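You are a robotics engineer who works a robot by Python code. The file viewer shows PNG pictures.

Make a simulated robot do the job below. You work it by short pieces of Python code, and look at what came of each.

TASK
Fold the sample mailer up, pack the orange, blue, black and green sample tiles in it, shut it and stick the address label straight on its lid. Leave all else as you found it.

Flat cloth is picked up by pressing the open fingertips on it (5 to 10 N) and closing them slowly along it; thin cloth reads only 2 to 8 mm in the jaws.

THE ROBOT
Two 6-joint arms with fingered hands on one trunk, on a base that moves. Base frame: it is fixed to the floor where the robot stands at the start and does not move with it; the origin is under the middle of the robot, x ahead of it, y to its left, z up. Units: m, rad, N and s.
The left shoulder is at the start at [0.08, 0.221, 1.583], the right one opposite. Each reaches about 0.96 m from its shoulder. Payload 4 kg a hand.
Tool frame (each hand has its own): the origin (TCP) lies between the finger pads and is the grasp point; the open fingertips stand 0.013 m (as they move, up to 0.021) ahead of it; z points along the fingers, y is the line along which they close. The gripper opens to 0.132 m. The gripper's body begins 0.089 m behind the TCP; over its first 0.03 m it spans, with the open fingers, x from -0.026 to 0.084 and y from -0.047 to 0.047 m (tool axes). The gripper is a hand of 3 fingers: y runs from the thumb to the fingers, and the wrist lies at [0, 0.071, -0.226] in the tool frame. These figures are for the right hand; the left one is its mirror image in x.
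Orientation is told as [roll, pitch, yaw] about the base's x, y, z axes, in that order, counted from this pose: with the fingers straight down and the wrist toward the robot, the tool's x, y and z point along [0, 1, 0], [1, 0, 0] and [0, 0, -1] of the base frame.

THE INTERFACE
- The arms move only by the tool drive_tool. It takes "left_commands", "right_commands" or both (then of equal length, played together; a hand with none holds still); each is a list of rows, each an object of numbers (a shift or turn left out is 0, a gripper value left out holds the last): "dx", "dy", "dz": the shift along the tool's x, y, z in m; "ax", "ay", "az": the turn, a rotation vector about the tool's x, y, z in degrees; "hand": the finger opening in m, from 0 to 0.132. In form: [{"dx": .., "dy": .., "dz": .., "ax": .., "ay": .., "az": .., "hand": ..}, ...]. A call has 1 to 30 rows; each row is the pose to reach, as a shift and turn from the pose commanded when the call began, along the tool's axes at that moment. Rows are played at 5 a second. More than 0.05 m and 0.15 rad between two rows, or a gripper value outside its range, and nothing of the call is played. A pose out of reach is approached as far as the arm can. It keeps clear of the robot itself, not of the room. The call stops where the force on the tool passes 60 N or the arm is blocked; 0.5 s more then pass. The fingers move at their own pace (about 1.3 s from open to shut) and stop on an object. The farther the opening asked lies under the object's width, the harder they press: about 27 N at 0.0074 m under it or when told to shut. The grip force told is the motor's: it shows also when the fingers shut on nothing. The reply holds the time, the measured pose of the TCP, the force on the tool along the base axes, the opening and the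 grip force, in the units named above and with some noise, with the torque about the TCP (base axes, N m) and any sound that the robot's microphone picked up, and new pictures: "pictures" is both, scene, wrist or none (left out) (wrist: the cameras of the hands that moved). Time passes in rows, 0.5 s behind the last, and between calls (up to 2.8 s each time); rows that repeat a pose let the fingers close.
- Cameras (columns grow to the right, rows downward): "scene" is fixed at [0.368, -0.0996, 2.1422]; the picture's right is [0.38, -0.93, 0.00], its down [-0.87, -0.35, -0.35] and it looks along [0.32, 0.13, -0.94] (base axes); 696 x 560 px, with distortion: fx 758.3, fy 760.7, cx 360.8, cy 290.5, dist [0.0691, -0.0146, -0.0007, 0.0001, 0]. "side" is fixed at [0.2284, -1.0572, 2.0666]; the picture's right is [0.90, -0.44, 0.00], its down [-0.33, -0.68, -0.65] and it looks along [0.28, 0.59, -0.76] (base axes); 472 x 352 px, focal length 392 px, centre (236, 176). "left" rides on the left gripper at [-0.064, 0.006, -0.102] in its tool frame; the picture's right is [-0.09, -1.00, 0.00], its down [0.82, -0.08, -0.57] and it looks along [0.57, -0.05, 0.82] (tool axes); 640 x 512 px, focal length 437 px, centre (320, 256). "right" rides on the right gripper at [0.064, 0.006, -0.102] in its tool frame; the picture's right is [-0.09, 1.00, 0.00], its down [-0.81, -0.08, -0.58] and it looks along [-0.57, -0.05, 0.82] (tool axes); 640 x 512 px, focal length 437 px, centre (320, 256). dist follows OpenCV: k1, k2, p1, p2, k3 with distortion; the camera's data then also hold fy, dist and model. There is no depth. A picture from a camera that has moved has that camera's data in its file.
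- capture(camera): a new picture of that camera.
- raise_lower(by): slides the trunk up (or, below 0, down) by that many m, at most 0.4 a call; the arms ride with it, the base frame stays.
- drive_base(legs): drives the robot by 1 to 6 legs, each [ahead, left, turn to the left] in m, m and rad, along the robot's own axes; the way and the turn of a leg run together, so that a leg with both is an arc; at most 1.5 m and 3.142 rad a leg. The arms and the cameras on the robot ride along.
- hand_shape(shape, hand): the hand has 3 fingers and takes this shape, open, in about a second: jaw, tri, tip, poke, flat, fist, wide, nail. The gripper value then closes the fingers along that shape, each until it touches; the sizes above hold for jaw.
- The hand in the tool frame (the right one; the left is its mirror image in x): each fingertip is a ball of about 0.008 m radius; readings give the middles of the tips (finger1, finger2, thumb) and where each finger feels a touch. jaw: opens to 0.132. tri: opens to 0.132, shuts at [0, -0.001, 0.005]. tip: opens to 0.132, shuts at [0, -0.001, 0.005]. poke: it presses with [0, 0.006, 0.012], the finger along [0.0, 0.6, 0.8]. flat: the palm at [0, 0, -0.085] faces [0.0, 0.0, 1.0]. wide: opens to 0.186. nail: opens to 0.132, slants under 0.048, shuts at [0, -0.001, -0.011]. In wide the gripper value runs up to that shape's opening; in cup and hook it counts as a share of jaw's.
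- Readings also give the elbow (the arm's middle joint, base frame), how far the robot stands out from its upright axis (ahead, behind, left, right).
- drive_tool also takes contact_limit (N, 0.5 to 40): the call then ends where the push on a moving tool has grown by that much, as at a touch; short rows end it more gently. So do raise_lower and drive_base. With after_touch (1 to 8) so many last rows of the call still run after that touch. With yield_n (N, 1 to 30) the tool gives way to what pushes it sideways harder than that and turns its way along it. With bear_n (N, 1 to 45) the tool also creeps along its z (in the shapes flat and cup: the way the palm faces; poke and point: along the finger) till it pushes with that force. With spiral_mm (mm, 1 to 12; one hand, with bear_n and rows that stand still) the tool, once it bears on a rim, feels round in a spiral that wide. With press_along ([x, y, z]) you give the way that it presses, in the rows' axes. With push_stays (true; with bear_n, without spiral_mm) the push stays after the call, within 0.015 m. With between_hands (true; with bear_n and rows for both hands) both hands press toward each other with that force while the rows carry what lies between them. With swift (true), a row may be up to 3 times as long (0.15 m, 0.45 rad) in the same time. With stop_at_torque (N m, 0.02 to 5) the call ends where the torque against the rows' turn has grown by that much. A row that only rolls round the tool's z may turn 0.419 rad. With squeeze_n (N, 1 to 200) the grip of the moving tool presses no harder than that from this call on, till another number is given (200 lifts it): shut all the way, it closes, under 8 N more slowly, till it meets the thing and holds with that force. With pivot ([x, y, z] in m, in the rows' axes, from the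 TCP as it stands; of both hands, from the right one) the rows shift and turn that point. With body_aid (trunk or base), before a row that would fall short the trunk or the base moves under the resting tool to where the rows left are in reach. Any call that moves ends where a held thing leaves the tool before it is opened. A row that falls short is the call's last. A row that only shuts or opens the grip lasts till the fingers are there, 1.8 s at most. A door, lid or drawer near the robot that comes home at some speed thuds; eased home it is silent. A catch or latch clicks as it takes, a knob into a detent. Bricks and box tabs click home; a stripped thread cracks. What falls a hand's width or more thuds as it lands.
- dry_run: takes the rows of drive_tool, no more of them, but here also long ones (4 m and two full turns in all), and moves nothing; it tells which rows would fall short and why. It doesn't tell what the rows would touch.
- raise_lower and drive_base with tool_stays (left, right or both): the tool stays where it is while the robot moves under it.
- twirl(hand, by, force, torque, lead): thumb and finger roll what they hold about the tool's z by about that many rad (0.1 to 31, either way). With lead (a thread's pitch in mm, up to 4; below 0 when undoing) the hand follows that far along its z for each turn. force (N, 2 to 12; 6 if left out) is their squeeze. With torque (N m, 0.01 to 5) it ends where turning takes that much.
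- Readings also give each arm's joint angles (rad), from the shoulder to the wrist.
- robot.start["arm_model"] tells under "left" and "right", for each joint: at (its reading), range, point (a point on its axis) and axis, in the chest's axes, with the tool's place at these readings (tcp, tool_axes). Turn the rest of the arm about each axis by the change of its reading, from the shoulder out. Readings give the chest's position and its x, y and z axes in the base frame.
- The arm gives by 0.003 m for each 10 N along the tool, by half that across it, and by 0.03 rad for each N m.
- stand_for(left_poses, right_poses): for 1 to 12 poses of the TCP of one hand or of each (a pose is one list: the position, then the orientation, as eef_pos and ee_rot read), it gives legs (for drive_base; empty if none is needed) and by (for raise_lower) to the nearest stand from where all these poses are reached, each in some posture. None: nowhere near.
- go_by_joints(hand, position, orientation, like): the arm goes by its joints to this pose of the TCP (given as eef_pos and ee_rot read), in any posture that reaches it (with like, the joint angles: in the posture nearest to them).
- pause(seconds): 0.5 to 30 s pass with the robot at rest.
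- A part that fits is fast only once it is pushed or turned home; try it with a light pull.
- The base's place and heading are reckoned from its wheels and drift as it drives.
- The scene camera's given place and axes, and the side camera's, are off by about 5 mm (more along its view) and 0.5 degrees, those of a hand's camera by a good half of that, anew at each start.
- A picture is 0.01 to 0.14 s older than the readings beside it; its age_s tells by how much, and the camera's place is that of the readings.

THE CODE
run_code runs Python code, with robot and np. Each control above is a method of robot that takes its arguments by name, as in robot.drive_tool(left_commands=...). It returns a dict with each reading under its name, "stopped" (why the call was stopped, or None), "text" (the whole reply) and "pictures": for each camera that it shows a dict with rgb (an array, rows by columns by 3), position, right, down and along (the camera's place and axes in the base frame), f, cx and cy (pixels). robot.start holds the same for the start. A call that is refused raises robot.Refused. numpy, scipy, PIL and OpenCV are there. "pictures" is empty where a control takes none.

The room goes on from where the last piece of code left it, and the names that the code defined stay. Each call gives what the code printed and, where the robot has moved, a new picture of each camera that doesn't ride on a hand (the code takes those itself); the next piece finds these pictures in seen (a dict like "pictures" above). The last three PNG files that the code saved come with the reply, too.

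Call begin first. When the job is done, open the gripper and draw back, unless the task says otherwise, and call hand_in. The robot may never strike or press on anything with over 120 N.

Request:
begin()

```text
The code runs in /workdir/runs/start0.
time_s: 0.0
left_eef_pos: [0.6218, 0.2769, 0.986]
left_ee_rot: [0.001, 0.002, 0.0]
left_force: [-0.6, 1.1, 0.2]
left_torque: [-0.03, -0.02, 0.01]
left_finger_gap: 0.1318
left_grip_force: 0.0
left_shape: jaw
left_fingertips: [[-0.0123, 0.0743, 0.0054], [0.0114, 0.0736, 0.0046], [-0.0002, -0.0751, 0.0041]]
left_joint angles: [0.094, 0.794, 0.0, 0.49, -0.066, -1.977, -0.099]
left_elbow: [0.3737, 0.2507, 1.3443]
right_eef_pos: [0.364, -0.6894, 1.0301]
right_ee_rot: [0.002, 0.001, 0.0]
right_force: [-0.4, 0.0, 0.4]
right_torque: [-0.03, 0.01, 0.0]
right_finger_gap: 0.1321
right_grip_force: 0.1
right_shape: jaw
right_fingertips: [[0.0114, 0.075, 0.0042], [-0.0125, 0.074, 0.0045], [-0.0006, -0.0745, 0.0045]]
right_joint angles: [0.923, 0.6, 0.0, 0.972, -0.588, -1.969, -1.047]
right_elbow: [0.2264, -0.4145, 1.2917]
trunk travel left (down, up): [-0.835, 0.005]
robot x, y, heading: [-0.0015, 0.0013, -0.005]
stands out: [0.75, 0.29, 0.32, 0.743]
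chest position: [0.0055, -0.0021, 1.5828]
chest axes: [[1.0, 0.0, -0.003], [0.0, 1.0, 0.0011], [0.003, -0.0011, 1.0]]
at 0 s; pictures: scene, side
```

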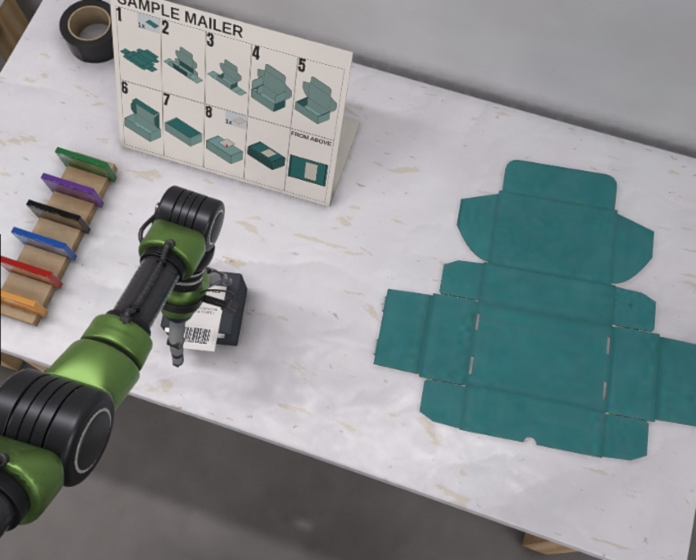

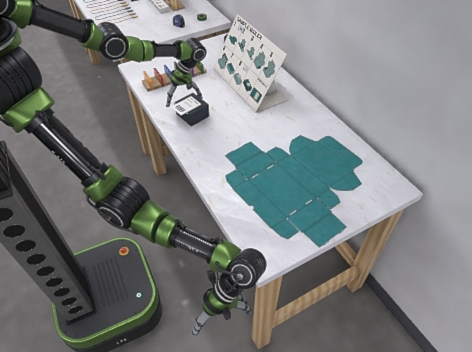

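```python
from PIL import Image
import cv2, json
print(robot.start.keys())
for k,v in robot.start['pictures'].items():
    print(k,{a:(b if a!='rgb' else b.shape) for a,b in v.items()})
print(robot.start['arm_model'])
def save(p,name,box=None,s=1):
    im=p['rgb'] if isinstance(p,dict) else p
    im=Image.fromarray(np.asarray(im).astype(np.uint8))
    if box: im=im.crop(box)
    if s!=1: im=im.resize((int(im.width*s),int(im.height*s)),Image.BICUBIC)
    im.save(name)
sc=robot.start['pictures']['scene']
save(sc,'a.png',(100,0,370,220),4)
save(sc,'b.png',(360,140,696,480),3)
r=robot.capture(camera='left')
print(r.keys())
save(r['pictures']['left'],'c.png',None,1.5)
```

```text
dict_keys(['stopped', 'text', 'time_s', 'left_eef_pos', 'left_ee_rot', 'left_force', 'left_torque', 'left_finger_gap', 'left_grip_force', 'left_shape', 'left_fingertips', 'left_joint angles', 'left_elbow', 'right_eef_pos', 'right_ee_rot', 'right_force', 'right_torque', 'right_finger_gap', 'right_grip_force', 'right_shape', 'right_fingertips', 'right_joint angles', 'right_elbow', 'trunk travel left (down, up)', 'robot x, y, heading', 'stands out', 'chest position', 'chest axes', 'pictures', 'arm_model'])
scene {'position': array([ 0.368 , -0.0996,  2.1422]), 'right': array([ 0.3779, -0.9258,  0.    ]), 'down': array([-0.8678, -0.3542, -0.3486]), 'along': array([ 0.3227,  0.1317, -0.9373]), 'f': 758.3, 'cx': 360.8, 'cy': 290.5, 'fy': 760.7, 'dist': array([ 0.0691, -0.0146, -0.0007,  0.0001,  0.    ]), 'model': 'radial', 'age_s': 0.092, 'rgb': (560, 696, 3)}
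right {'position': array([ 0.3706, -0.6253,  1.1313]), 'right': array([ 0.9957, -0.0933, -0.0014]), 'down': array([-0.0756, -0.8149,  0.5746]), 'along': array([-0.0547, -0.572 , -0.8184]), 'f': 437.4, 'cx': 320.0, 'cy': 256.0, 'age_s': 0.022, 'rgb': (512, 640, 3)}
left {'position': array([0.6268, 0.2131, 1.087 ]), 'right': array([-9.957e-01, -9.310e-02,  5.000e-04]), 'down': array([-0.0758,  0.8146,  0.575 ]), 'along': array([-0.0539,  0.5725, -0.8182]), 'f': 437.4, 'cx': 320.0, 'cy': 256.0, 'age_s': 0.034, 'rgb': (512, 640, 3)}
side {'position': array([ 0.2284, -1.0572,  2.0666]), 'right': array([ 0.9002, -0.4355,  0.    ]), 'down': array([-0.3301, -0.6823, -0.6523]), 'along': array([ 0.2841,  0.5871, -0.758 ]), 'f': 391.5, 'cx': 236.0, 'cy': 176.0, 'age_s': 0.071, 'rgb': (352, 472, 3)}
{'left': {'at': [0.09512, 0.7936, 0.0, 0.49026, -0.06615, -1.97728, -0.09931], 'range': [[-1.8675, 1.8675], [-1.15192, 2.16421], [0.0, 0.0], [0.03491, 2.56563], [-2.86234, 2.86234], [-2.00713, 2.00713], [-3.00197, 3.00197]], 'point': [[0.0749, 0.2227, 0.1037], [0.0752, 0.2226, 0.0001], [0.1553, 0.2301, -0.0785], [0.3686, 0.2502, -0.2349], [0.4626, 0.2591, -0.302], [0.6848, 0.2802, -0.3672], [0.6401, 0.2801, -0.421]], 'axis': [[-0.003, 0.0011, 1.0], [0.095, -0.9955, 0.0014], [0.0, 0.0, 0.0], [0.095, -0.9955, 0.0014], [-0.9557, -0.0908, 0.2802], [0.0763, -0.9951, -0.0621], [0.6392, 0.001, 0.7691]], 'slides': [False, False, False, False, False, False, False], 'tcp': [0.6152, 0.2799, -0.5931], 'tool_axes': [[-0.0001, 1.0, -0.0012], [1.0, 0.0001, 0.0047], [0.0047, -0.0012, -1.0]]}, 'right': {'at': [0.92415, 0.60057, 0.0, 0.9718, -0.58853, -1.96873, -1.0465], 'range': [[-1.8675, 1.8675], [-1.15192, 2.16421], [0.0, 0.0], [0.03491, 2.56563], [-2.86234, 2.86234], [-2.00713, 2.00713], [-3.00197, 3.00197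]], 'point': [[0.0749, -0.219, 0.1042], [0.0752, -0.2191, 0.0006], [0.1138, -0.2699, -0.092], [0.2226, -0.4135, -0.2867], [0.2887, -0.5009, -0.3242], [0.4288, -0.6865, -0.3232], [0.3841, -0.6866, -0.377]], 'axis': [[0.003, -0.0011, -1.0], [-0.7981, -0.6025, -0.0017], [0.0, 0.0, 0.0], [-0.7981, -0.6025, -0.0017], [0.6025, -0.7981, 0.0042], [-0.666, -0.4999, 0.5536], [-0.6389, -0.0008, -0.7693]], 'slides': [False, False, False, False, False, False, False], 'tcp': [0.3593, -0.6868, -0.5491], 'tool_axes': [[0.0001, 1.0, -0.0012], [1.0, -0.0001, 0.0051], [0.0051, -0.0012, -1.0]]}}
dict_keys(['stopped', 'text', 'taken', 'pictures'])
at 0 s; pictures: a.png, b.png, c.png
```

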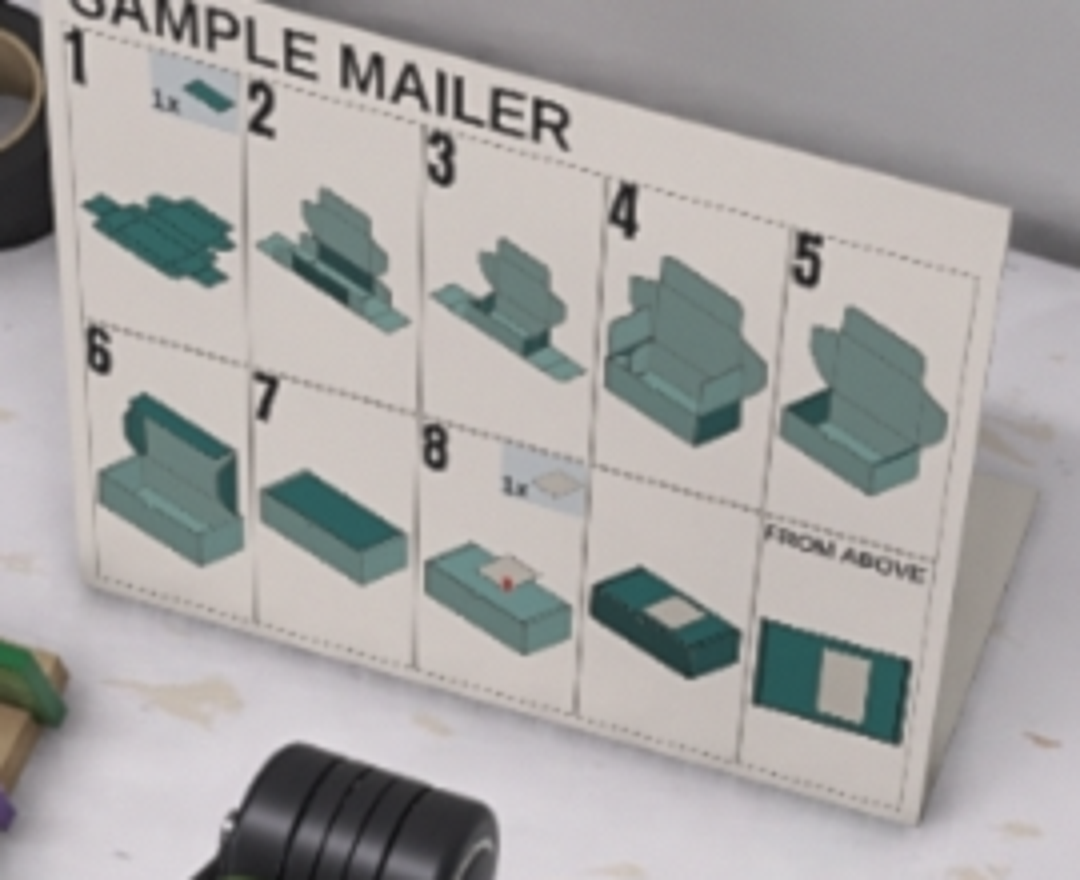

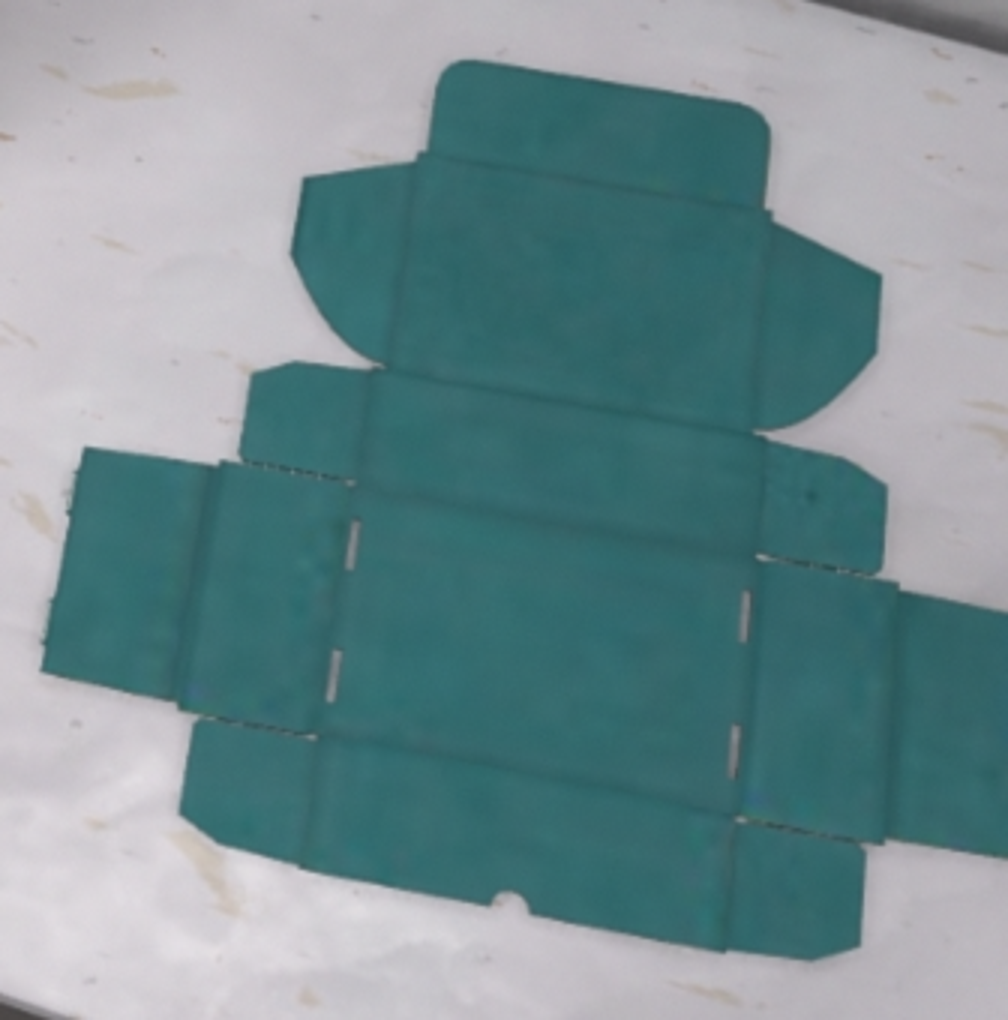

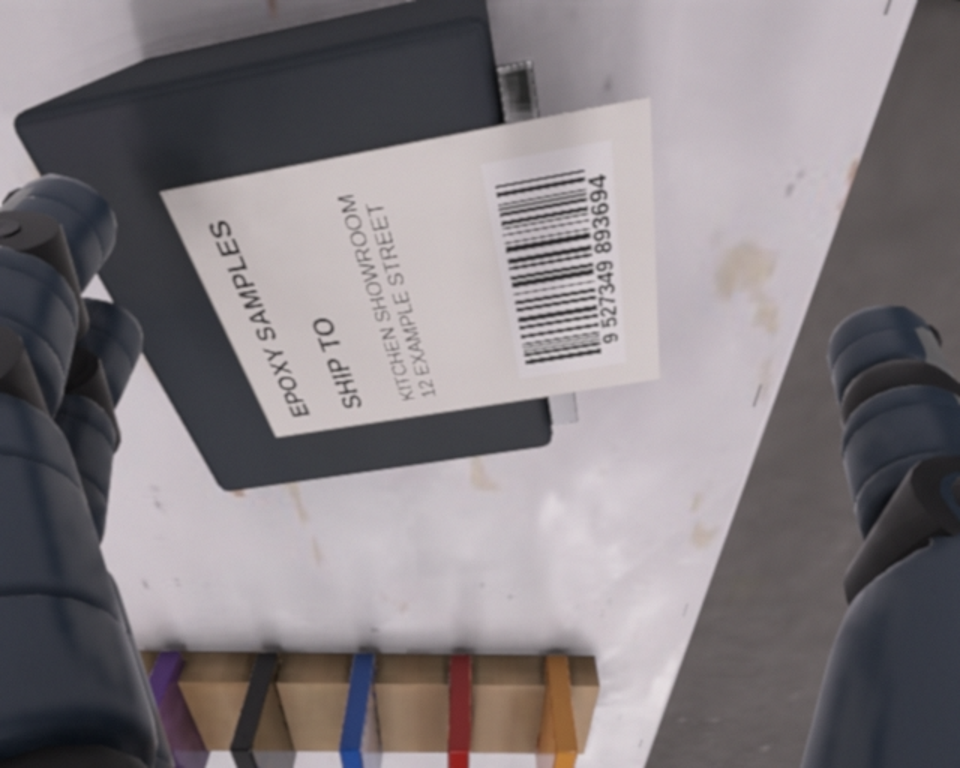

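```python
import time
from scipy.spatial.transform import Rotation as Rot
np.set_printoptions(precision=4,suppress=True)
def ray(p,u,v):
    f=p['f'];fy=p.get('fy',f)
    if 'dist' in p:
        K=np.array([[f,0,p['cx']],[0,fy,p['cy']],[0,0,1]])
        x,y=cv2.undistortPoints(np.array([[[u,v]]],float),K,np.array(p['dist']))[0,0]
    else:
        x=(u-p['cx'])/f;y=(v-p['cy'])/fy
    d=x*np.array(p['right'])+y*np.array(p['down'])+np.array(p['along'])
    return np.array(p['position']),d/np.linalg.norm(d)
def onz(p,u,v,z):
    o,d=ray(p,u,v);return o+d*(z-o[2])/d[2]
def proj(p,X):
    X=np.atleast_2d(np.array(X,float))-p['position']
    c=np.stack([X@p['right'],X@p['down'],X@p['along']],1)
    x=c[:,0]/c[:,2];y=c[:,1]/c[:,2]
    if 'dist' in p:
        k1,k2,p1,p2,k3=p['dist'];r2=x*x+y*y;k=1+k1*r2+k2*r2*r2+k3*r2**3
        x,y=x*k+2*p1*x*y+p2*(r2+2*x*x),y*k+p1*(r2+2*y*y)+2*p2*x*y
    return np.stack([p['cx']+p['f']*x,p['cy']+p.get('fy',p['f'])*y],1)
def tri(*obs):
    A=np.zeros((3,3));b=np.zeros(3);rs=[]
    for p,u,v in obs:
        o,d=ray(p,u,v);M=np.eye(3)-np.outer(d,d);A+=M;b+=M@o;rs.append((o,M))
    X=np.linalg.solve(A,b)
    return X,[round(float(np.linalg.norm(M@(X-o))),4) for o,M in rs]
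sd=robot.start['pictures']['side']
save(sd,'a.png',(210,120,380,260),6)
save(sd,'b.png',(120,0,300,140),6)
print(tri((sc,387,289),(sd,250,141.5)))
print(tri((sc,374,363),(sd,225.5,156)))
print(tri((sc,646,455),(sd,287,238)))
```

```text
(array([0.8305, 0.0391, 0.8511]), [0.0026, 0.0026])
(array([0.6959, 0.0099, 0.8463]), [0.0013, 0.0013])
(array([ 0.7191, -0.4648,  0.8585]), [0.001, 0.001])
at 0 s; pictures: a.png, b.png
```

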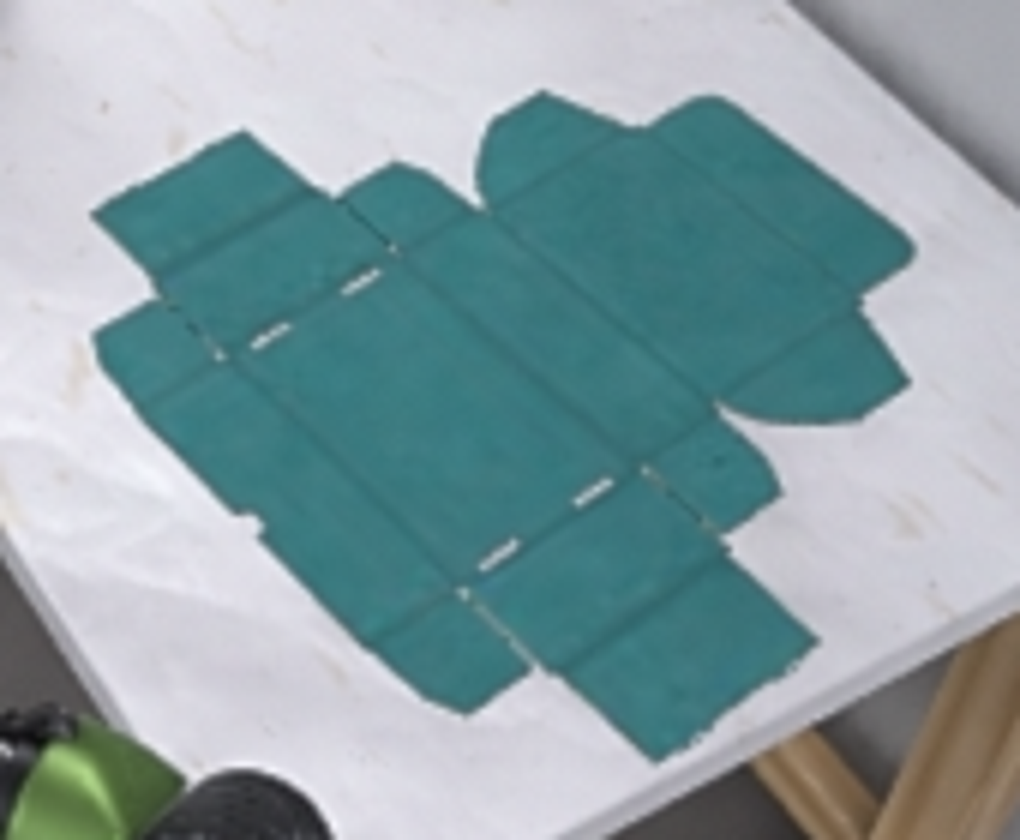

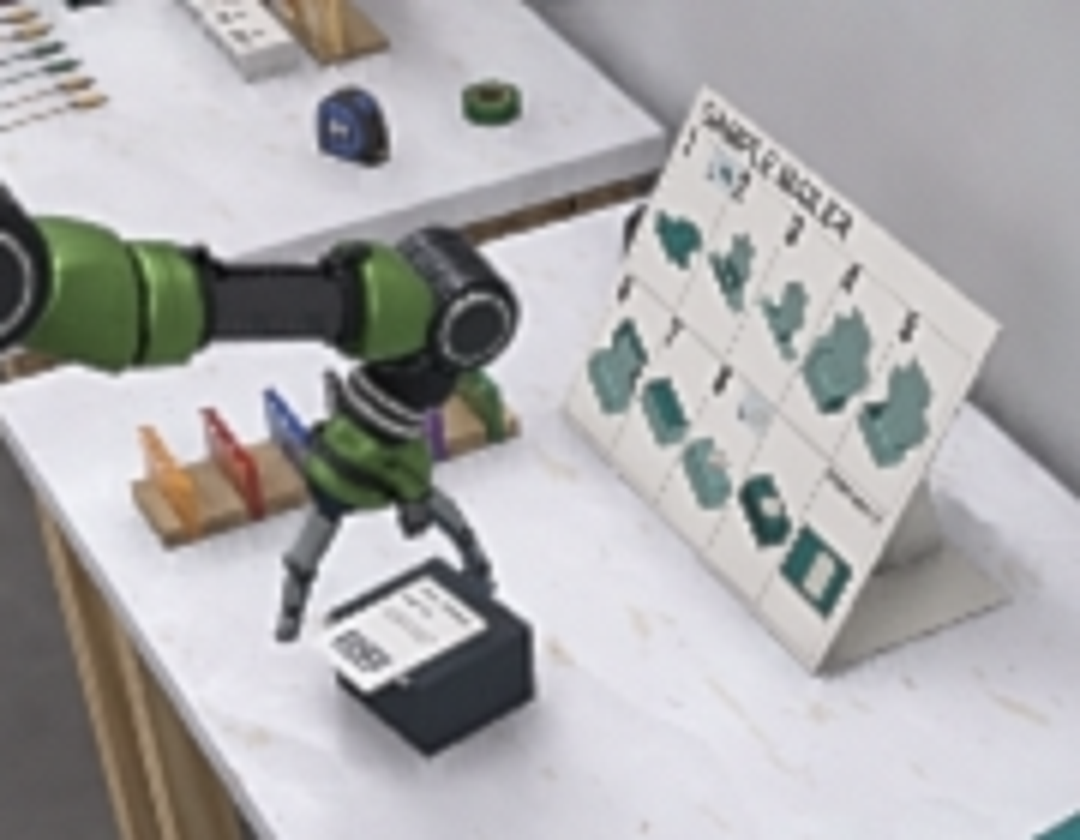

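```python
def ortho(p,z,x0,x1,y0,y1,res=0.001,grid=0.05,name=None,frame=None):
    # image: up = +x, left = +y
    xs=np.arange(x1,x0,-res);ys=np.arange(y1,y0,-res)
    XX,YY=np.meshgrid(xs,ys,indexing='ij')
    P=np.stack([XX.ravel(),YY.ravel(),np.full(XX.size,z)],1)
    if frame is not None: P=frame(P)
    uv=proj(p,P).astype(np.float32)
    behind=((P-p['position'])@p['along'])<0.01
    uv[behind]=-10
    im=cv2.remap(np.ascontiguousarray(p['rgb']).astype(np.uint8),uv[:,0].reshape(XX.shape),uv[:,1].reshape(XX.shape),cv2.INTER_CUBIC)
    if grid:
        ov=im.copy()
        for x in np.arange(np.ceil(x0/grid)*grid,x1,grid):
            r=int(round((x1-x)/res));cv2.line(ov,(0,r),(im.shape[1],r),(255,0,0),1)
        for y in np.arange(np.ceil(y0/grid)*grid,y1,grid):
            c=int(round((y1-y)/res));cv2.line(ov,(c,0),(c,im.shape[0]),(255,0,0),1)
        im=cv2.addWeighted(ov,0.3,im,0.7,0)
        for x in np.arange(np.ceil(x0/grid)*grid,x1,grid):
            r=int(round((x1-x)/res));cv2.putText(im,'%.2f'%x,(0,r-2),0,0.4,(255,0,0),1)
        for y in np.arange(np.ceil(y0/grid)*grid,y1,grid):
            c=int(round((y1-y)/res));cv2.putText(im,'%.2f'%y,(c+2,12),0,0.4,(255,0,0),1)
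    if name: Image.fromarray(im).save(name)
    return im
_=ortho(sc,0.85,0.4,1.35,-0.7,0.8,0.00125,0.1,'a.png')
_=ortho(sd,0.85,0.4,1.35,-0.7,0.8,0.00125,0.1,'b.png')
def B(u,v): return onz(sc,360+u/3,140+v/3,0.852)
pts={'bFL':(317,737),'bFR':(737,819),'bBL':(355,483),'bBR':(757,556),'fL':(302,868),'fR':(725,951),'hL':(378,367),'hR':(760,433),'lL':(420,153),'lR':(772,212),'tL':(440,56),'tR':(772,107),'sLf':(179,708),'sLb':(220,462),'iLf':(42,670),'iLb':(85,448),'sRf':(885,844),'sRb':(899,582)}
P={k:B(*v) for k,v in pts.items()}
for k in P: print(k,P[k])
for a,b in [('bFL','bFR'),('bBL','bBR'),('bFL','bBL'),('bFR','bBR'),('fL','bFL'),('hL','bBL'),('hL','lL'),('lL','tL'),('sLf','bFL'),('sLf','iLf'),('lL','lR')]:
    d=P[b]-P[a];print(a,b,np.linalg.norm(d).round(4),np.degrees(np.arctan2(d[1],d[0])).round(1))
```

```text
bFL [ 0.7186 -0.1526  0.852 ]
bFR [ 0.7643 -0.3872  0.852 ]
bBL [ 0.8736 -0.1221  0.852 ]
bBR [ 0.9197 -0.3557  0.852 ]
fL [ 0.6444 -0.1696  0.852 ]
fR [ 0.6907 -0.4007  0.852 ]
hL [ 0.95   -0.1104  0.852 ]
hR [ 0.9955 -0.3364  0.852 ]
lL [ 1.0984 -0.0873  0.852 ]
lR [ 1.1408 -0.3029  0.852 ]
tL [ 1.1691 -0.0767  0.852 ]
tR [ 1.212  -0.2827  0.852 ]
sLf [ 0.7044 -0.073   0.852 ]
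sLb [ 0.8556 -0.0425  0.852 ]
iLf [0.6953 0.009  0.852 ]
iLb [0.8332 0.0362 0.852 ]
sRf [ 0.7822 -0.4668  0.852 ]
sRb [ 0.9354 -0.436   0.852 ]
bFL bFR 0.239 -79.0
bBL bBR 0.2381 -78.8
bFL bBL 0.158 11.1
bFR bBR 0.1585 11.4
fL bFL 0.0761 12.9
hL bBL 0.0773 -171.3
hL lL 0.1501 8.9
lL tL 0.0715 8.5
sLf bFL 0.0808 -79.9
sLf iLf 0.0825 96.3
lL lR 0.2198 -78.9
at 0 s; pictures: a.png, b.png
```

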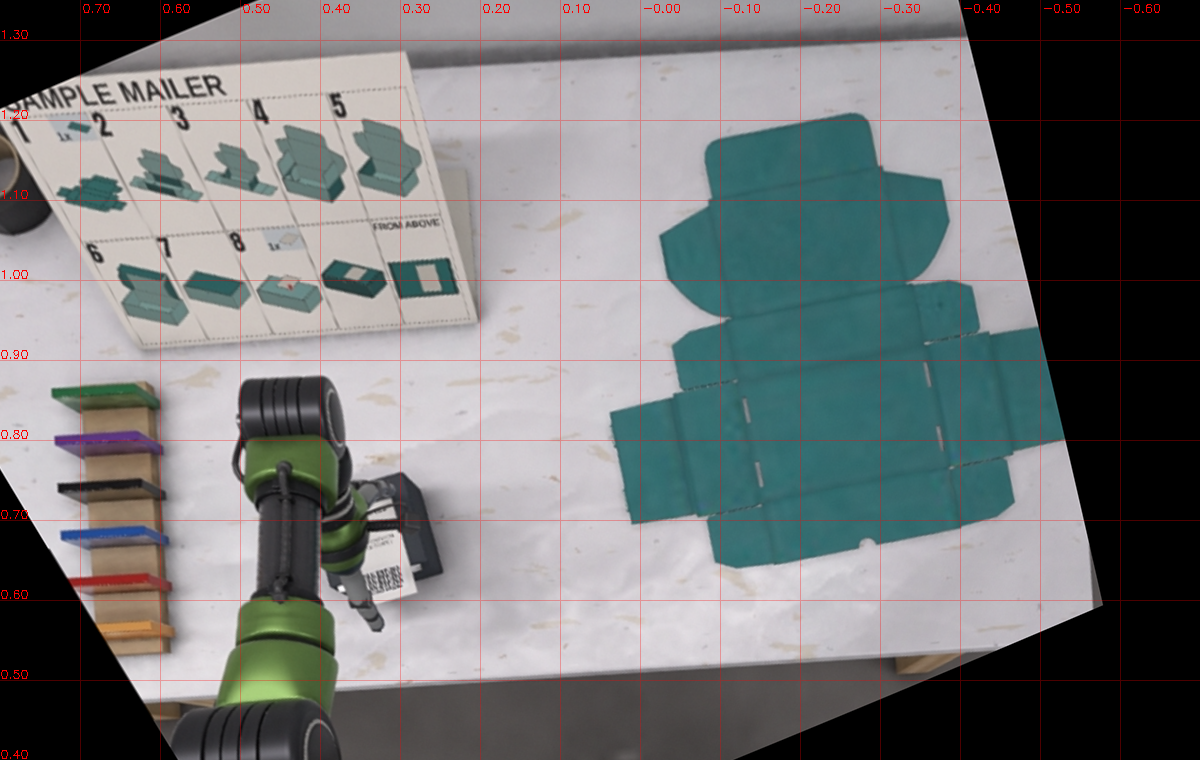

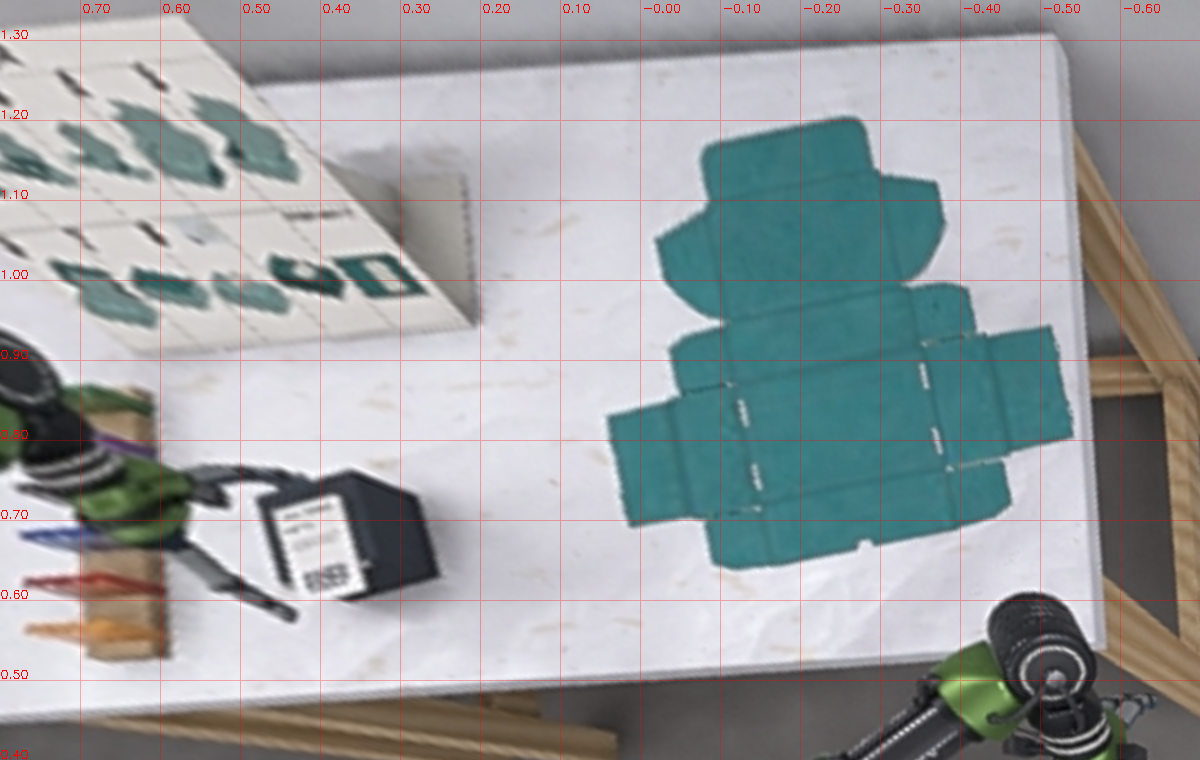

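```python
R0=np.array([[0,1,0],[1,0,0],[0,0,-1]],float).T
def rpy2R(e): return Rot.from_euler('xyz',e).as_matrix()@R0
def R2rpy(R): return Rot.from_matrix(R@R0.T).as_euler('xyz')
def unit(v): v=np.array(v,float);return v/np.linalg.norm(v)
def Rzy(z,y):
    z=unit(z);y=np.array(y,float);y=unit(y-z*(y@z));return np.stack([np.cross(y,z),y,z],1)
def rv(axis,deg): return Rot.from_rotvec(unit(axis)*np.radians(deg)).as_matrix()
S={'last':robot.start}
def meas(h,r=None):
    r=r or S['last'];return np.array(r[h+'_eef_pos']),rpy2R(r[h+'_ee_rot'])
cmd={h:meas(h) for h in('left','right')}
def upd(r):
    if 'left_eef_pos' in r: S['last']=r
    return r
AM=robot.start['arm_model']
def fk(h,q,links=False):
    m=AM[h];R=np.eye(3);t=np.zeros(3);pts=[];ax=[]
    for i in range(7):
        p=R@np.array(m['point'][i])+t;a=np.array(m['axis'][i],float)
        pts.append(p)
        if np.linalg.norm(a)<0.5: ax.append(np.zeros(3));continue
        a=R@unit(a);ax.append(a)
        Q=Rot.from_rotvec(a*(q[i]-m['at'][i])).as_matrix()
        R=Q@R;t=Q@(t-p)+p
    P=R@np.array(m['tcp'])+t;RR=R@np.array(m['tool_axes']).T
    return (P,RR,pts,ax) if links else (P,RR)
def chest(r=None):
    r=r or S['last'];return np.array(r['chest position']),np.array(r['chest axes']).T
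for h in('left','right'):
    c,Rc=chest();P,RR=fk(h,S['last'][h+'_joint angles']);print(c+Rc@P,meas(h)[0]);print(Rc@RR,meas(h)[1])
    P,RR,pts,ax=fk(h,S['last'][h+'_joint angles'],True)
    print([RR.T@(p-P) for p in pts[5:]],RR.T@ax[6]);print(np.linalg.norm(pts[3]-pts[1]),np.linalg.norm(pts[5]-pts[3]))
r=upd(robot.pause(seconds=0.5));print(r['text'])
r=upd(robot.pause(seconds=0.5));print(r['text'])
```

```text
[0.6192 0.2779 0.9883] [0.6218 0.2769 0.986 ]
[[ 0.0008  1.      0.0021]
 [ 1.     -0.0008 -0.    ]
 [-0.      0.0021 -1.    ]] [[ 0.     1.    -0.002]
 [ 1.     0.     0.001]
 [ 0.001 -0.002 -1.   ]]
[array([ 0.    ,  0.0707, -0.2256]), array([-0.    ,  0.0257, -0.172 ])] [ 0.      0.6428 -0.7661]
0.3769221670318688 0.3440722742041322
[ 0.3636 -0.6876  1.0316] [ 0.364  -0.6894  1.0301]
[[-0.0013  1.      0.0022]
 [ 1.      0.0013  0.001 ]
 [ 0.001   0.0022 -1.    ]] [[ 0.     1.    -0.001]
 [ 1.     0.     0.002]
 [ 0.002 -0.001 -1.   ]]
[array([ 0.    ,  0.0707, -0.2255]), array([-0.    ,  0.0257, -0.172 ])] [ 0.0001 -0.6428  0.766 ]
0.3769076942700958 0.34406349763946936
time_s: 0.5
left_eef_pos: [0.6215, 0.2772, 0.9857]
left_ee_rot: [0.001, 0.004, 0.0]
left_force: [-0.2, -0.7, -0.5]
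left_mean force: [-0.06, -0.37, -0.1]
left_torque: [0.01, -0.01, -0.01]
left_finger_gap: 0.1318
left_grip_force: 0.0
left_shape: jaw
left_fingertips: [[-0.0123, 0.0743, 0.0054], [0.0114, 0.0736, 0.0046], [-0.0002, -0.0751, 0.0041]]
left_joint angles: [0.096, 0.794, 0.0, 0.487, -0.066, -1.976, -0.099]
left_elbow: [0.3737, 0.2507, 1.3443]
right_eef_pos: [0.3636, -0.6892, 1.0299]
right_ee_rot: [0.002, 0.001, 0.0]
right_force: [0.1, 0.4, -0.1]
right_mean force: [0.15, -0.28, 0.11]
right_torque: [-0.01, -0.05, 0.02]
right_finger_gap: 0.1321
right_grip_force: 0.0
right_shape: jaw
right_fingertips: [[0.0114, 0.075, 0.0042], [-0.0125, 0.074, 0.0045], [-0.0006, -0.0745, 0.0045]]
right_joint angles: [0.925, 0.6, 0.0, 0.972, -0.588, -1.969, -1.047]
right_elbow: [0.2259, -0.4118, 1.2938]
trunk travel left (down, up): [-0.835, 0.005]
robot x, y, heading: [-0.0015, 0.0013, -0.005]
stands out: [0.75, 0.29, 0.32, 0.743]
chest position: [0.0055, -0.0021, 1.5828]
chest axes: [[1.0, 0.0, -0.003], [0.0, 1.0, 0.0011], [0.003, -0.0011, 1.0]]
time_s: 1.0
left_eef_pos: [0.6215, 0.2772, 0.9857]
left_ee_rot: [0.001, 0.004, 0.0]
left_force: [-0.3, 0.3, -0.2]
left_mean force: [-0.02, 0.52, 0.17]
left_torque: [0.02, 0.01, 0.01]
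left_finger_gap: 0.1318
left_grip_force: 0.0
left_shape: jaw
left_fingertips: [[-0.0123, 0.0743, 0.0054], [0.0114, 0.0736, 0.0046], [-0.0002, -0.0751, 0.0041]]
left_joint angles: [0.096, 0.796, 0.0, 0.487, -0.066, -1.976, -0.099]
left_elbow: [0.3737, 0.2507, 1.3443]
right_eef_pos: [0.3635, -0.6891, 1.0298]
right_ee_rot: [0.002, 0.001, 0.0]
right_force: [-0.1, -0.1, -0.6]
right_mean force: [0.0, -0.15, 0.51]
right_torque: [0.0, -0.02, -0.01]
right_finger_gap: 0.1321
right_grip_force: 0.1
right_shape: jaw
right_fingertips: [[0.0114, 0.075, 0.0042], [-0.0125, 0.074, 0.0045], [-0.0006, -0.0745, 0.0045]]
right_joint angles: [0.925, 0.6, 0.0, 0.972, -0.588, -1.969, -1.047]
right_elbow: [0.2259, -0.4118, 1.2938]
trunk travel left (down, up): [-0.835, 0.005]
robot x, y, heading: [-0.0015, 0.0013, -0.005]
stands out: [0.75, 0.29, 0.32, 0.743]
chest position: [0.0055, -0.0021, 1.5828]
chest axes: [[1.0, 0.0, -0.003], [0.0, 1.0, 0.0011], [0.003, -0.0011, 1.0]]
at 1 s; pictures: scene, side
```

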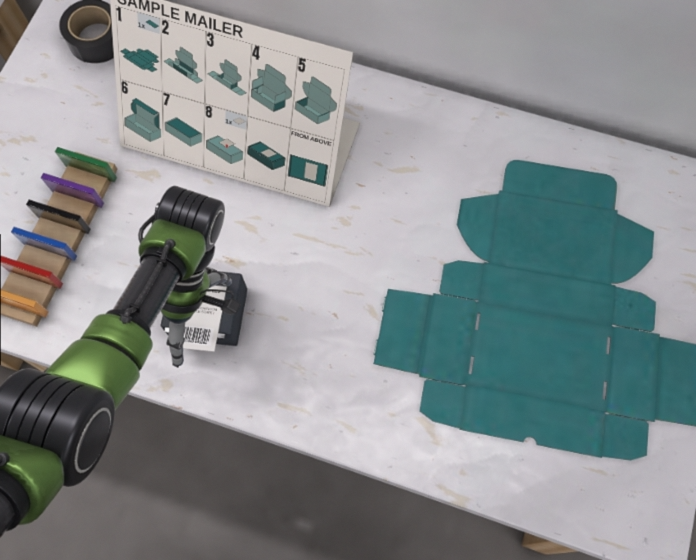

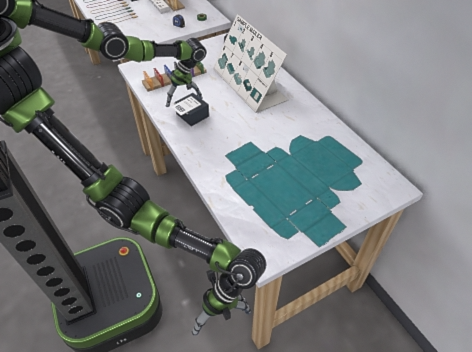

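```python
def ik(h,P,R,q0=None,ch=None,iters=60):
    c,Rc=ch or chest()
    Pt=Rc.T@(np.array(P)-c);Rt=Rc.T@R
    q=np.array(q0 if q0 is not None else S['last'][h+'_joint angles'],float)
    for it in range(iters):
        p,r,pts,ax=fk(h,q,True)
        e=np.r_[Pt-p,0.3*Rot.from_matrix(Rt@r.T).as_rotvec()]
        if np.linalg.norm(e)<2e-4: break
        J=np.array([np.r_[np.cross(ax[i],p-pts[i]),0.3*ax[i]] for i in range(7)]).T
        dq=J.T@np.linalg.solve(J@J.T+1e-4*np.eye(6),e)
        q+=dq*min(1,0.4/np.abs(dq).max())
    rg=np.array(AM[h]['range']);mg=np.minimum(q-rg[:,0],rg[:,1]-q);mg[2]=9
    return q,float(np.linalg.norm(e)),float(mg.min())
def interp(a,b,step=0.03,deg=7,n=None):
    (p0,r0),(p1,r1)=a[:2],b[:2]
    w=Rot.from_matrix(r1@r0.T).as_rotvec()
    n=n or max(1,int(np.ceil(np.linalg.norm(p1-p0)/step)),int(np.ceil(np.degrees(np.linalg.norm(w))/deg)))
    return [(p0+(p1-p0)*t,Rot.from_rotvec(w*t).as_matrix()@r0) for t in np.arange(1,n+1)/n]
def torows(h,poses):
    p0,r0=cmd[h];rows=[]
    for ps in poses:
        d=r0.T@(np.array(ps[0])-p0);w=np.degrees(Rot.from_matrix(r0.T@ps[1]).as_rotvec())
        row=dict(dx=float(d[0]),dy=float(d[1]),dz=float(d[2]),ax=float(w[0]),ay=float(w[1]),az=float(w[2]))
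        if len(ps)>2 and ps[2] is not None: row['hand']=float(ps[2])
        rows.append(row)
    return rows
def brief(r,hs=('left','right')):
    for h in hs:
        print(' ',h,'p',np.array(r[h+'_eef_pos']),'F',r.get(h+'_mean force',r[h+'_force']),'gap',r[h+'_finger_gap'],'g',r[h+'_grip_force'],'q',np.round(r[h+'_joint angles'],2), 'err',np.round((np.array(r[h+'_eef_pos'])-cmd[h][0])*1000,1))
    for k in r:
        if k.startswith(('left_','right_')):
            if 'touch' in k and r[k]: print('  ',k,r[k])
        elif k not in('stopped','text','time_s','trunk travel left (down, up)','robot x, y, heading','stands out','chest position','chest axes','pictures'): print('  ',k,r[k])
    if r['stopped']: print('  STOPPED',r['stopped'])
def play(left=None,right=None,quiet=False,**kw):
    d={h:list(v) for h,v in(('left',left),('right',right)) if v}
    n=max(len(v) for v in d.values())
    for h in d: d[h]+= [d[h][-1]]*(n-len(d[h]))
    for i in range(0,n,30):
        r=upd(robot.drive_tool(**{h+'_commands':torows(h,v[i:i+30]) for h,v in d.items()},**kw))
        for h,v in d.items():
            t=v[i:i+30][-1]
            if r['stopped'] or 'bear_n' in kw or 'yield_n' in kw: cmd[h]=meas(h,r)
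            else: cmd[h]=(np.array(t[0],float),t[1])
        if r['stopped']: break
    if not quiet or r['stopped']: brief(r,list(d))
    return r
def route(h,wps,step=0.03,deg=7,start=None):
    out=[];a=start or cmd[h]
    for w in wps:
        w=(np.array(w[0] if w[0] is not None else a[0],float),w[1] if w[1] is not None else a[1])+tuple(w[2:])
        seg=interp(a,w,step,deg)
        if len(w)>2: seg=[s+(w[2],) for s in seg]
        out+=seg;a=w
    return out
def check(h,poses,q=None,verbose=False):
    worst=(9,None);bad=0
    for i,ps in enumerate(poses):
        q,e,m=ik(h,ps[0],ps[1],q)
        if verbose: print(i,q.round(2),round(e,4),round(m,2))
        if e>2e-3: bad+=1
        if m<worst[0]: worst=(round(m,2),i,q.round(2))
    return bad,worst,q.round(2)
def go(h,p=None,R=None,hand=None,step=0.03,deg=7,via=(),force=False,**kw):
    ps=route(h,list(via)+[(p,R) if hand is None else (p,R,hand)],step,deg)
    c=check(h,ps)
    if (c[0] or c[1][0]<0.0) and not force: raise Exception('unreachable %s'%(c,))
    return play(**{h:ps},**kw)
def cap(c,name=None,box=None,s=1):
    p=robot.capture(camera=c)['pictures'][c]
    if name: save(p,name,box,s)
    return p
CAM={'left':(np.array([-0.064,0.006,-0.102]),unit([0.57,-0.05,0.82]),unit([0.82,-0.08,-0.57])),'right':(np.array([0.064,0.006,-0.102]),unit([-0.57,-0.05,0.82]),unit([-0.81,-0.08,-0.58]))}
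def campose(h,eye,target,down):
    o,al,dn=CAM[h]
    A=Rzy(al,dn);Bm=Rzy(np.array(target)-np.array(eye),down);R=Bm@A.T
    return np.array(eye)-R@o,R
p,R=campose('left',[0.68,0.38,1.13],[1.0,0.41,0.99],[0,1,0.0])
print(p,R2rpy(R));ps=route('left',[([0.62,0.28,1.08],None),(p,R)]);print(check('left',ps))
```

```text
[0.7902 0.3847 1.0813] [-0.3127 -1.1926 -0.2285]
(0, (-0.33, 3, array([ 0.1 ,  0.7 ,  0.  ,  0.95, -0.09, -2.34, -0.13])), array([ 0.45,  0.82,  0.  ,  0.49,  0.53, -1.14, -1.13]))
at 1 s; pictures: none, as the robot has not moved
```

```python
p,R=campose('left',[0.66,0.38,1.15],[1.0,0.41,0.99],[0,1,0.0])
ps=route('left',[([0.68,0.30,1.06],rpy2R([0,-0.6,0])),(p,R)]);print(check('left',ps))
r=play(left=ps)
pc=cap('left');Image.fromarray(np.rot90(pc['rgb'],1)).resize((1024,1280),Image.BICUBIC).save('a.png')
```

```text
(0, (-0.01, 0, array([ 0.1 ,  0.68,  0.  ,  0.76, -0.06, -2.02, -0.11])), array([ 0.47,  0.69,  0.  ,  0.79,  0.49, -1.32, -1.04]))
  left p [0.6272 0.2804 0.9932] F [0.3, 0.3, 0.6] gap 0.1318 g 0.1 q [ 0.1   0.72  0.    0.66 -0.06 -2.02 -0.11] err [-141.6 -103.6 -105.1]
   left hand out of reach, approached as far as the arm can row 1 (row 1: joint 5 at its end (1 is at the shoulder); short by 0.01 m and 0.052 rad)
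   left joints allow a turn about the tool's z of [2.793, -3.142]
at 2 s; pictures: scene, side, a.png
```

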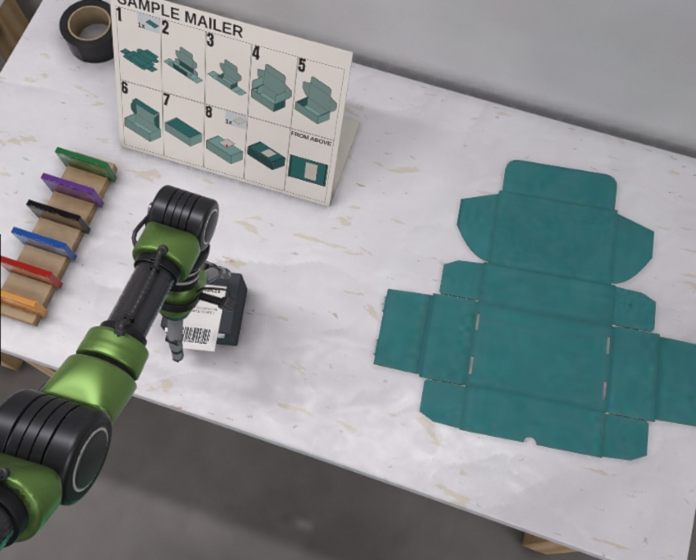

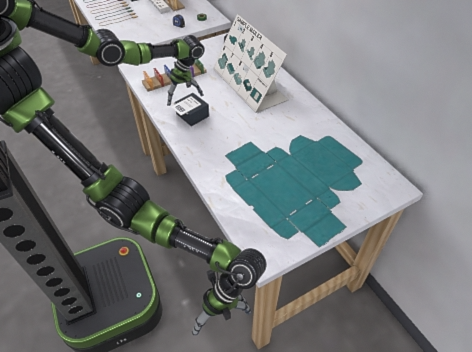

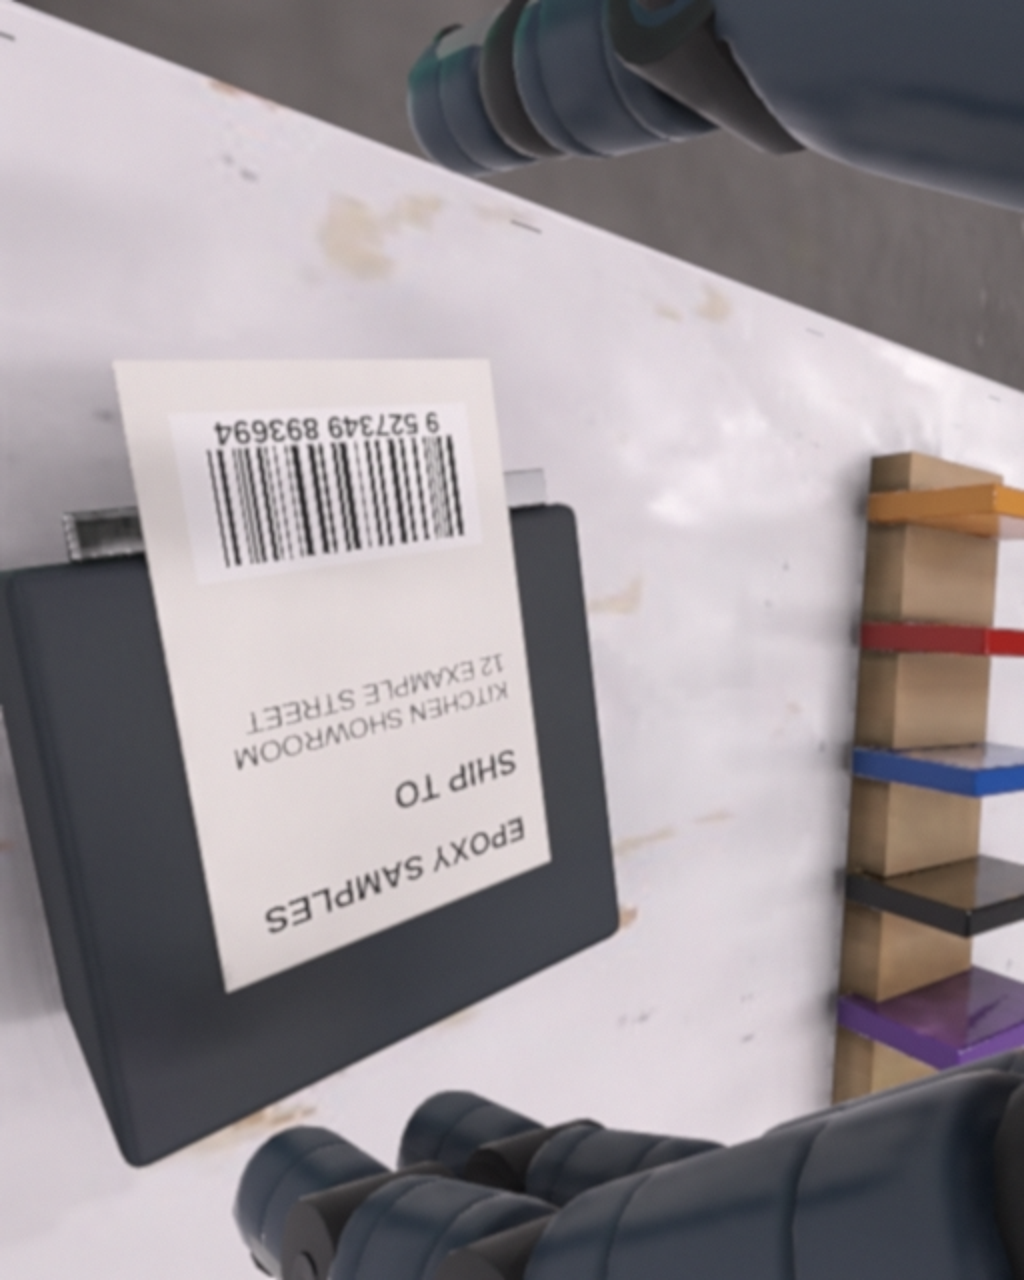

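```python
print(r['text'])
def short(r): return 'out of reach' in r['text']
def play(left=None,right=None,quiet=False,**kw):
    d={h:list(v) for h,v in(('left',left),('right',right)) if v}
    n=max(len(v) for v in d.values())
    for h in d: d[h]+= [d[h][-1]]*(n-len(d[h]))
    for i in range(0,n,30):
        r=upd(robot.drive_tool(**{h+'_commands':torows(h,v[i:i+30]) for h,v in d.items()},**kw))
        bad=r['stopped'] or short(r)
        for h,v in d.items():
            t=v[i:i+30][-1]
            if bad or 'bear_n' in kw or 'yield_n' in kw: cmd[h]=meas(h,r)
            else: cmd[h]=(np.array(t[0],float),t[1])
        if bad: break
    r['bad']=bad
    if not quiet or bad: brief(r,list(d))
    return r
def brief(r,hs=('left','right')):
    for h in hs:
        print(' ',h,'p',np.array(r[h+'_eef_pos']),'F',r.get(h+'_mean force',r[h+'_force']),'gap',r[h+'_finger_gap'],'g',r[h+'_grip_force'],'q',np.round(r[h+'_joint angles'],2), 'err',np.round((np.array(r[h+'_eef_pos'])-cmd[h][0])*1000,1))
    known=('eef_pos','ee_rot','force','mean force','torque','finger_gap','grip_force','shape','fingertips','joint angles','elbow')
    for k in r:
        if k.startswith(('left_','right_')):
            if k.split('_',1)[1] not in known: print('  ',k,r[k])
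        elif k not in('stopped','text','time_s','trunk travel left (down, up)','robot x, y, heading','stands out','chest position','chest axes','pictures','bad'): print('  ',k,r[k])
    if r['stopped']: print('  STOPPED',r['stopped'])
cmd['left']=meas('left')
ps=route('left',[([0.67,0.29,1.01],rpy2R([0,-0.4,0])),(p,R)]);print(check('left',ps))
r=play(left=ps)
pc=cap('left');Image.fromarray(np.rot90(pc['rgb'],-1)).resize((1024,1280),Image.BICUBIC).save('a.png')
```

```text
time_s: 2.0
left_eef_pos: [0.6272, 0.2804, 0.9932]
left_ee_rot: [0.0, -0.053, 0.0]
left_force: [0.3, 0.3, 0.6]
left_torque: [0.02, 0.0, 0.0]
left_finger_gap: 0.1318
left_grip_force: 0.1
left_shape: jaw
left_fingertips: [[-0.0123, 0.0743, 0.0054], [0.0114, 0.0736, 0.0046], [-0.0002, -0.0751, 0.0041]]
left_joint angles: [0.101, 0.723, 0.0, 0.66, -0.065, -2.019, -0.11]
left_elbow: [0.3534, 0.2458, 1.3257]
left hand out of reach, approached as far as the arm can: row 1 (row 1: joint 5 at its end (1 is at the shoulder); short by 0.01 m and 0.052 rad)
right_eef_pos: [0.3641, -0.6893, 1.0297]
right_ee_rot: [0.002, 0.001, 0.0]
right_force: [0.2, 0.1, -0.7]
right_torque: [0.04, 0.0, -0.02]
right_finger_gap: 0.1321
right_grip_force: 0.1
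right_shape: jaw
right_fingertips: [[0.0114, 0.075, 0.0042], [-0.0125, 0.074, 0.0045], [-0.0006, -0.0745, 0.0045]]
right_joint angles: [0.923, 0.602, 0.0, 0.969, -0.588, -1.969, -1.045]
right_elbow: [0.2269, -0.4147, 1.2963]
left joints allow a turn about the tool's z of: [2.793, -3.142]
trunk travel left (down, up): [-0.835, 0.005]
robot x, y, heading: [-0.0015, 0.0013, -0.005]
stands out: [0.743, 0.29, 0.324, 0.744]
chest position: [0.0056, -0.0022, 1.5828]
chest axes: [[1.0, 0.0, -0.0031], [0.0, 1.0, 0.0011], [0.0031, -0.0011, 1.0]]
(0, (0.03, 0, array([ 0.11,  0.66,  0.  ,  0.79, -0.06, -1.98, -0.12])), array([ 0.47,  0.69,  0.  ,  0.79,  0.49, -1.33, -1.04]))
  left p [0.769  0.3853 1.0991] F [-0.6, -0.5, -0.1] gap 0.1318 g 0.0 q [ 0.47  0.67  0.    0.83  0.49 -1.34 -1.04] err [0.2 1.3 0.8]
   left joints allow a turn about the tool's z of [1.571, -0.524]
at 5 s; pictures: scene, side, a.png
```

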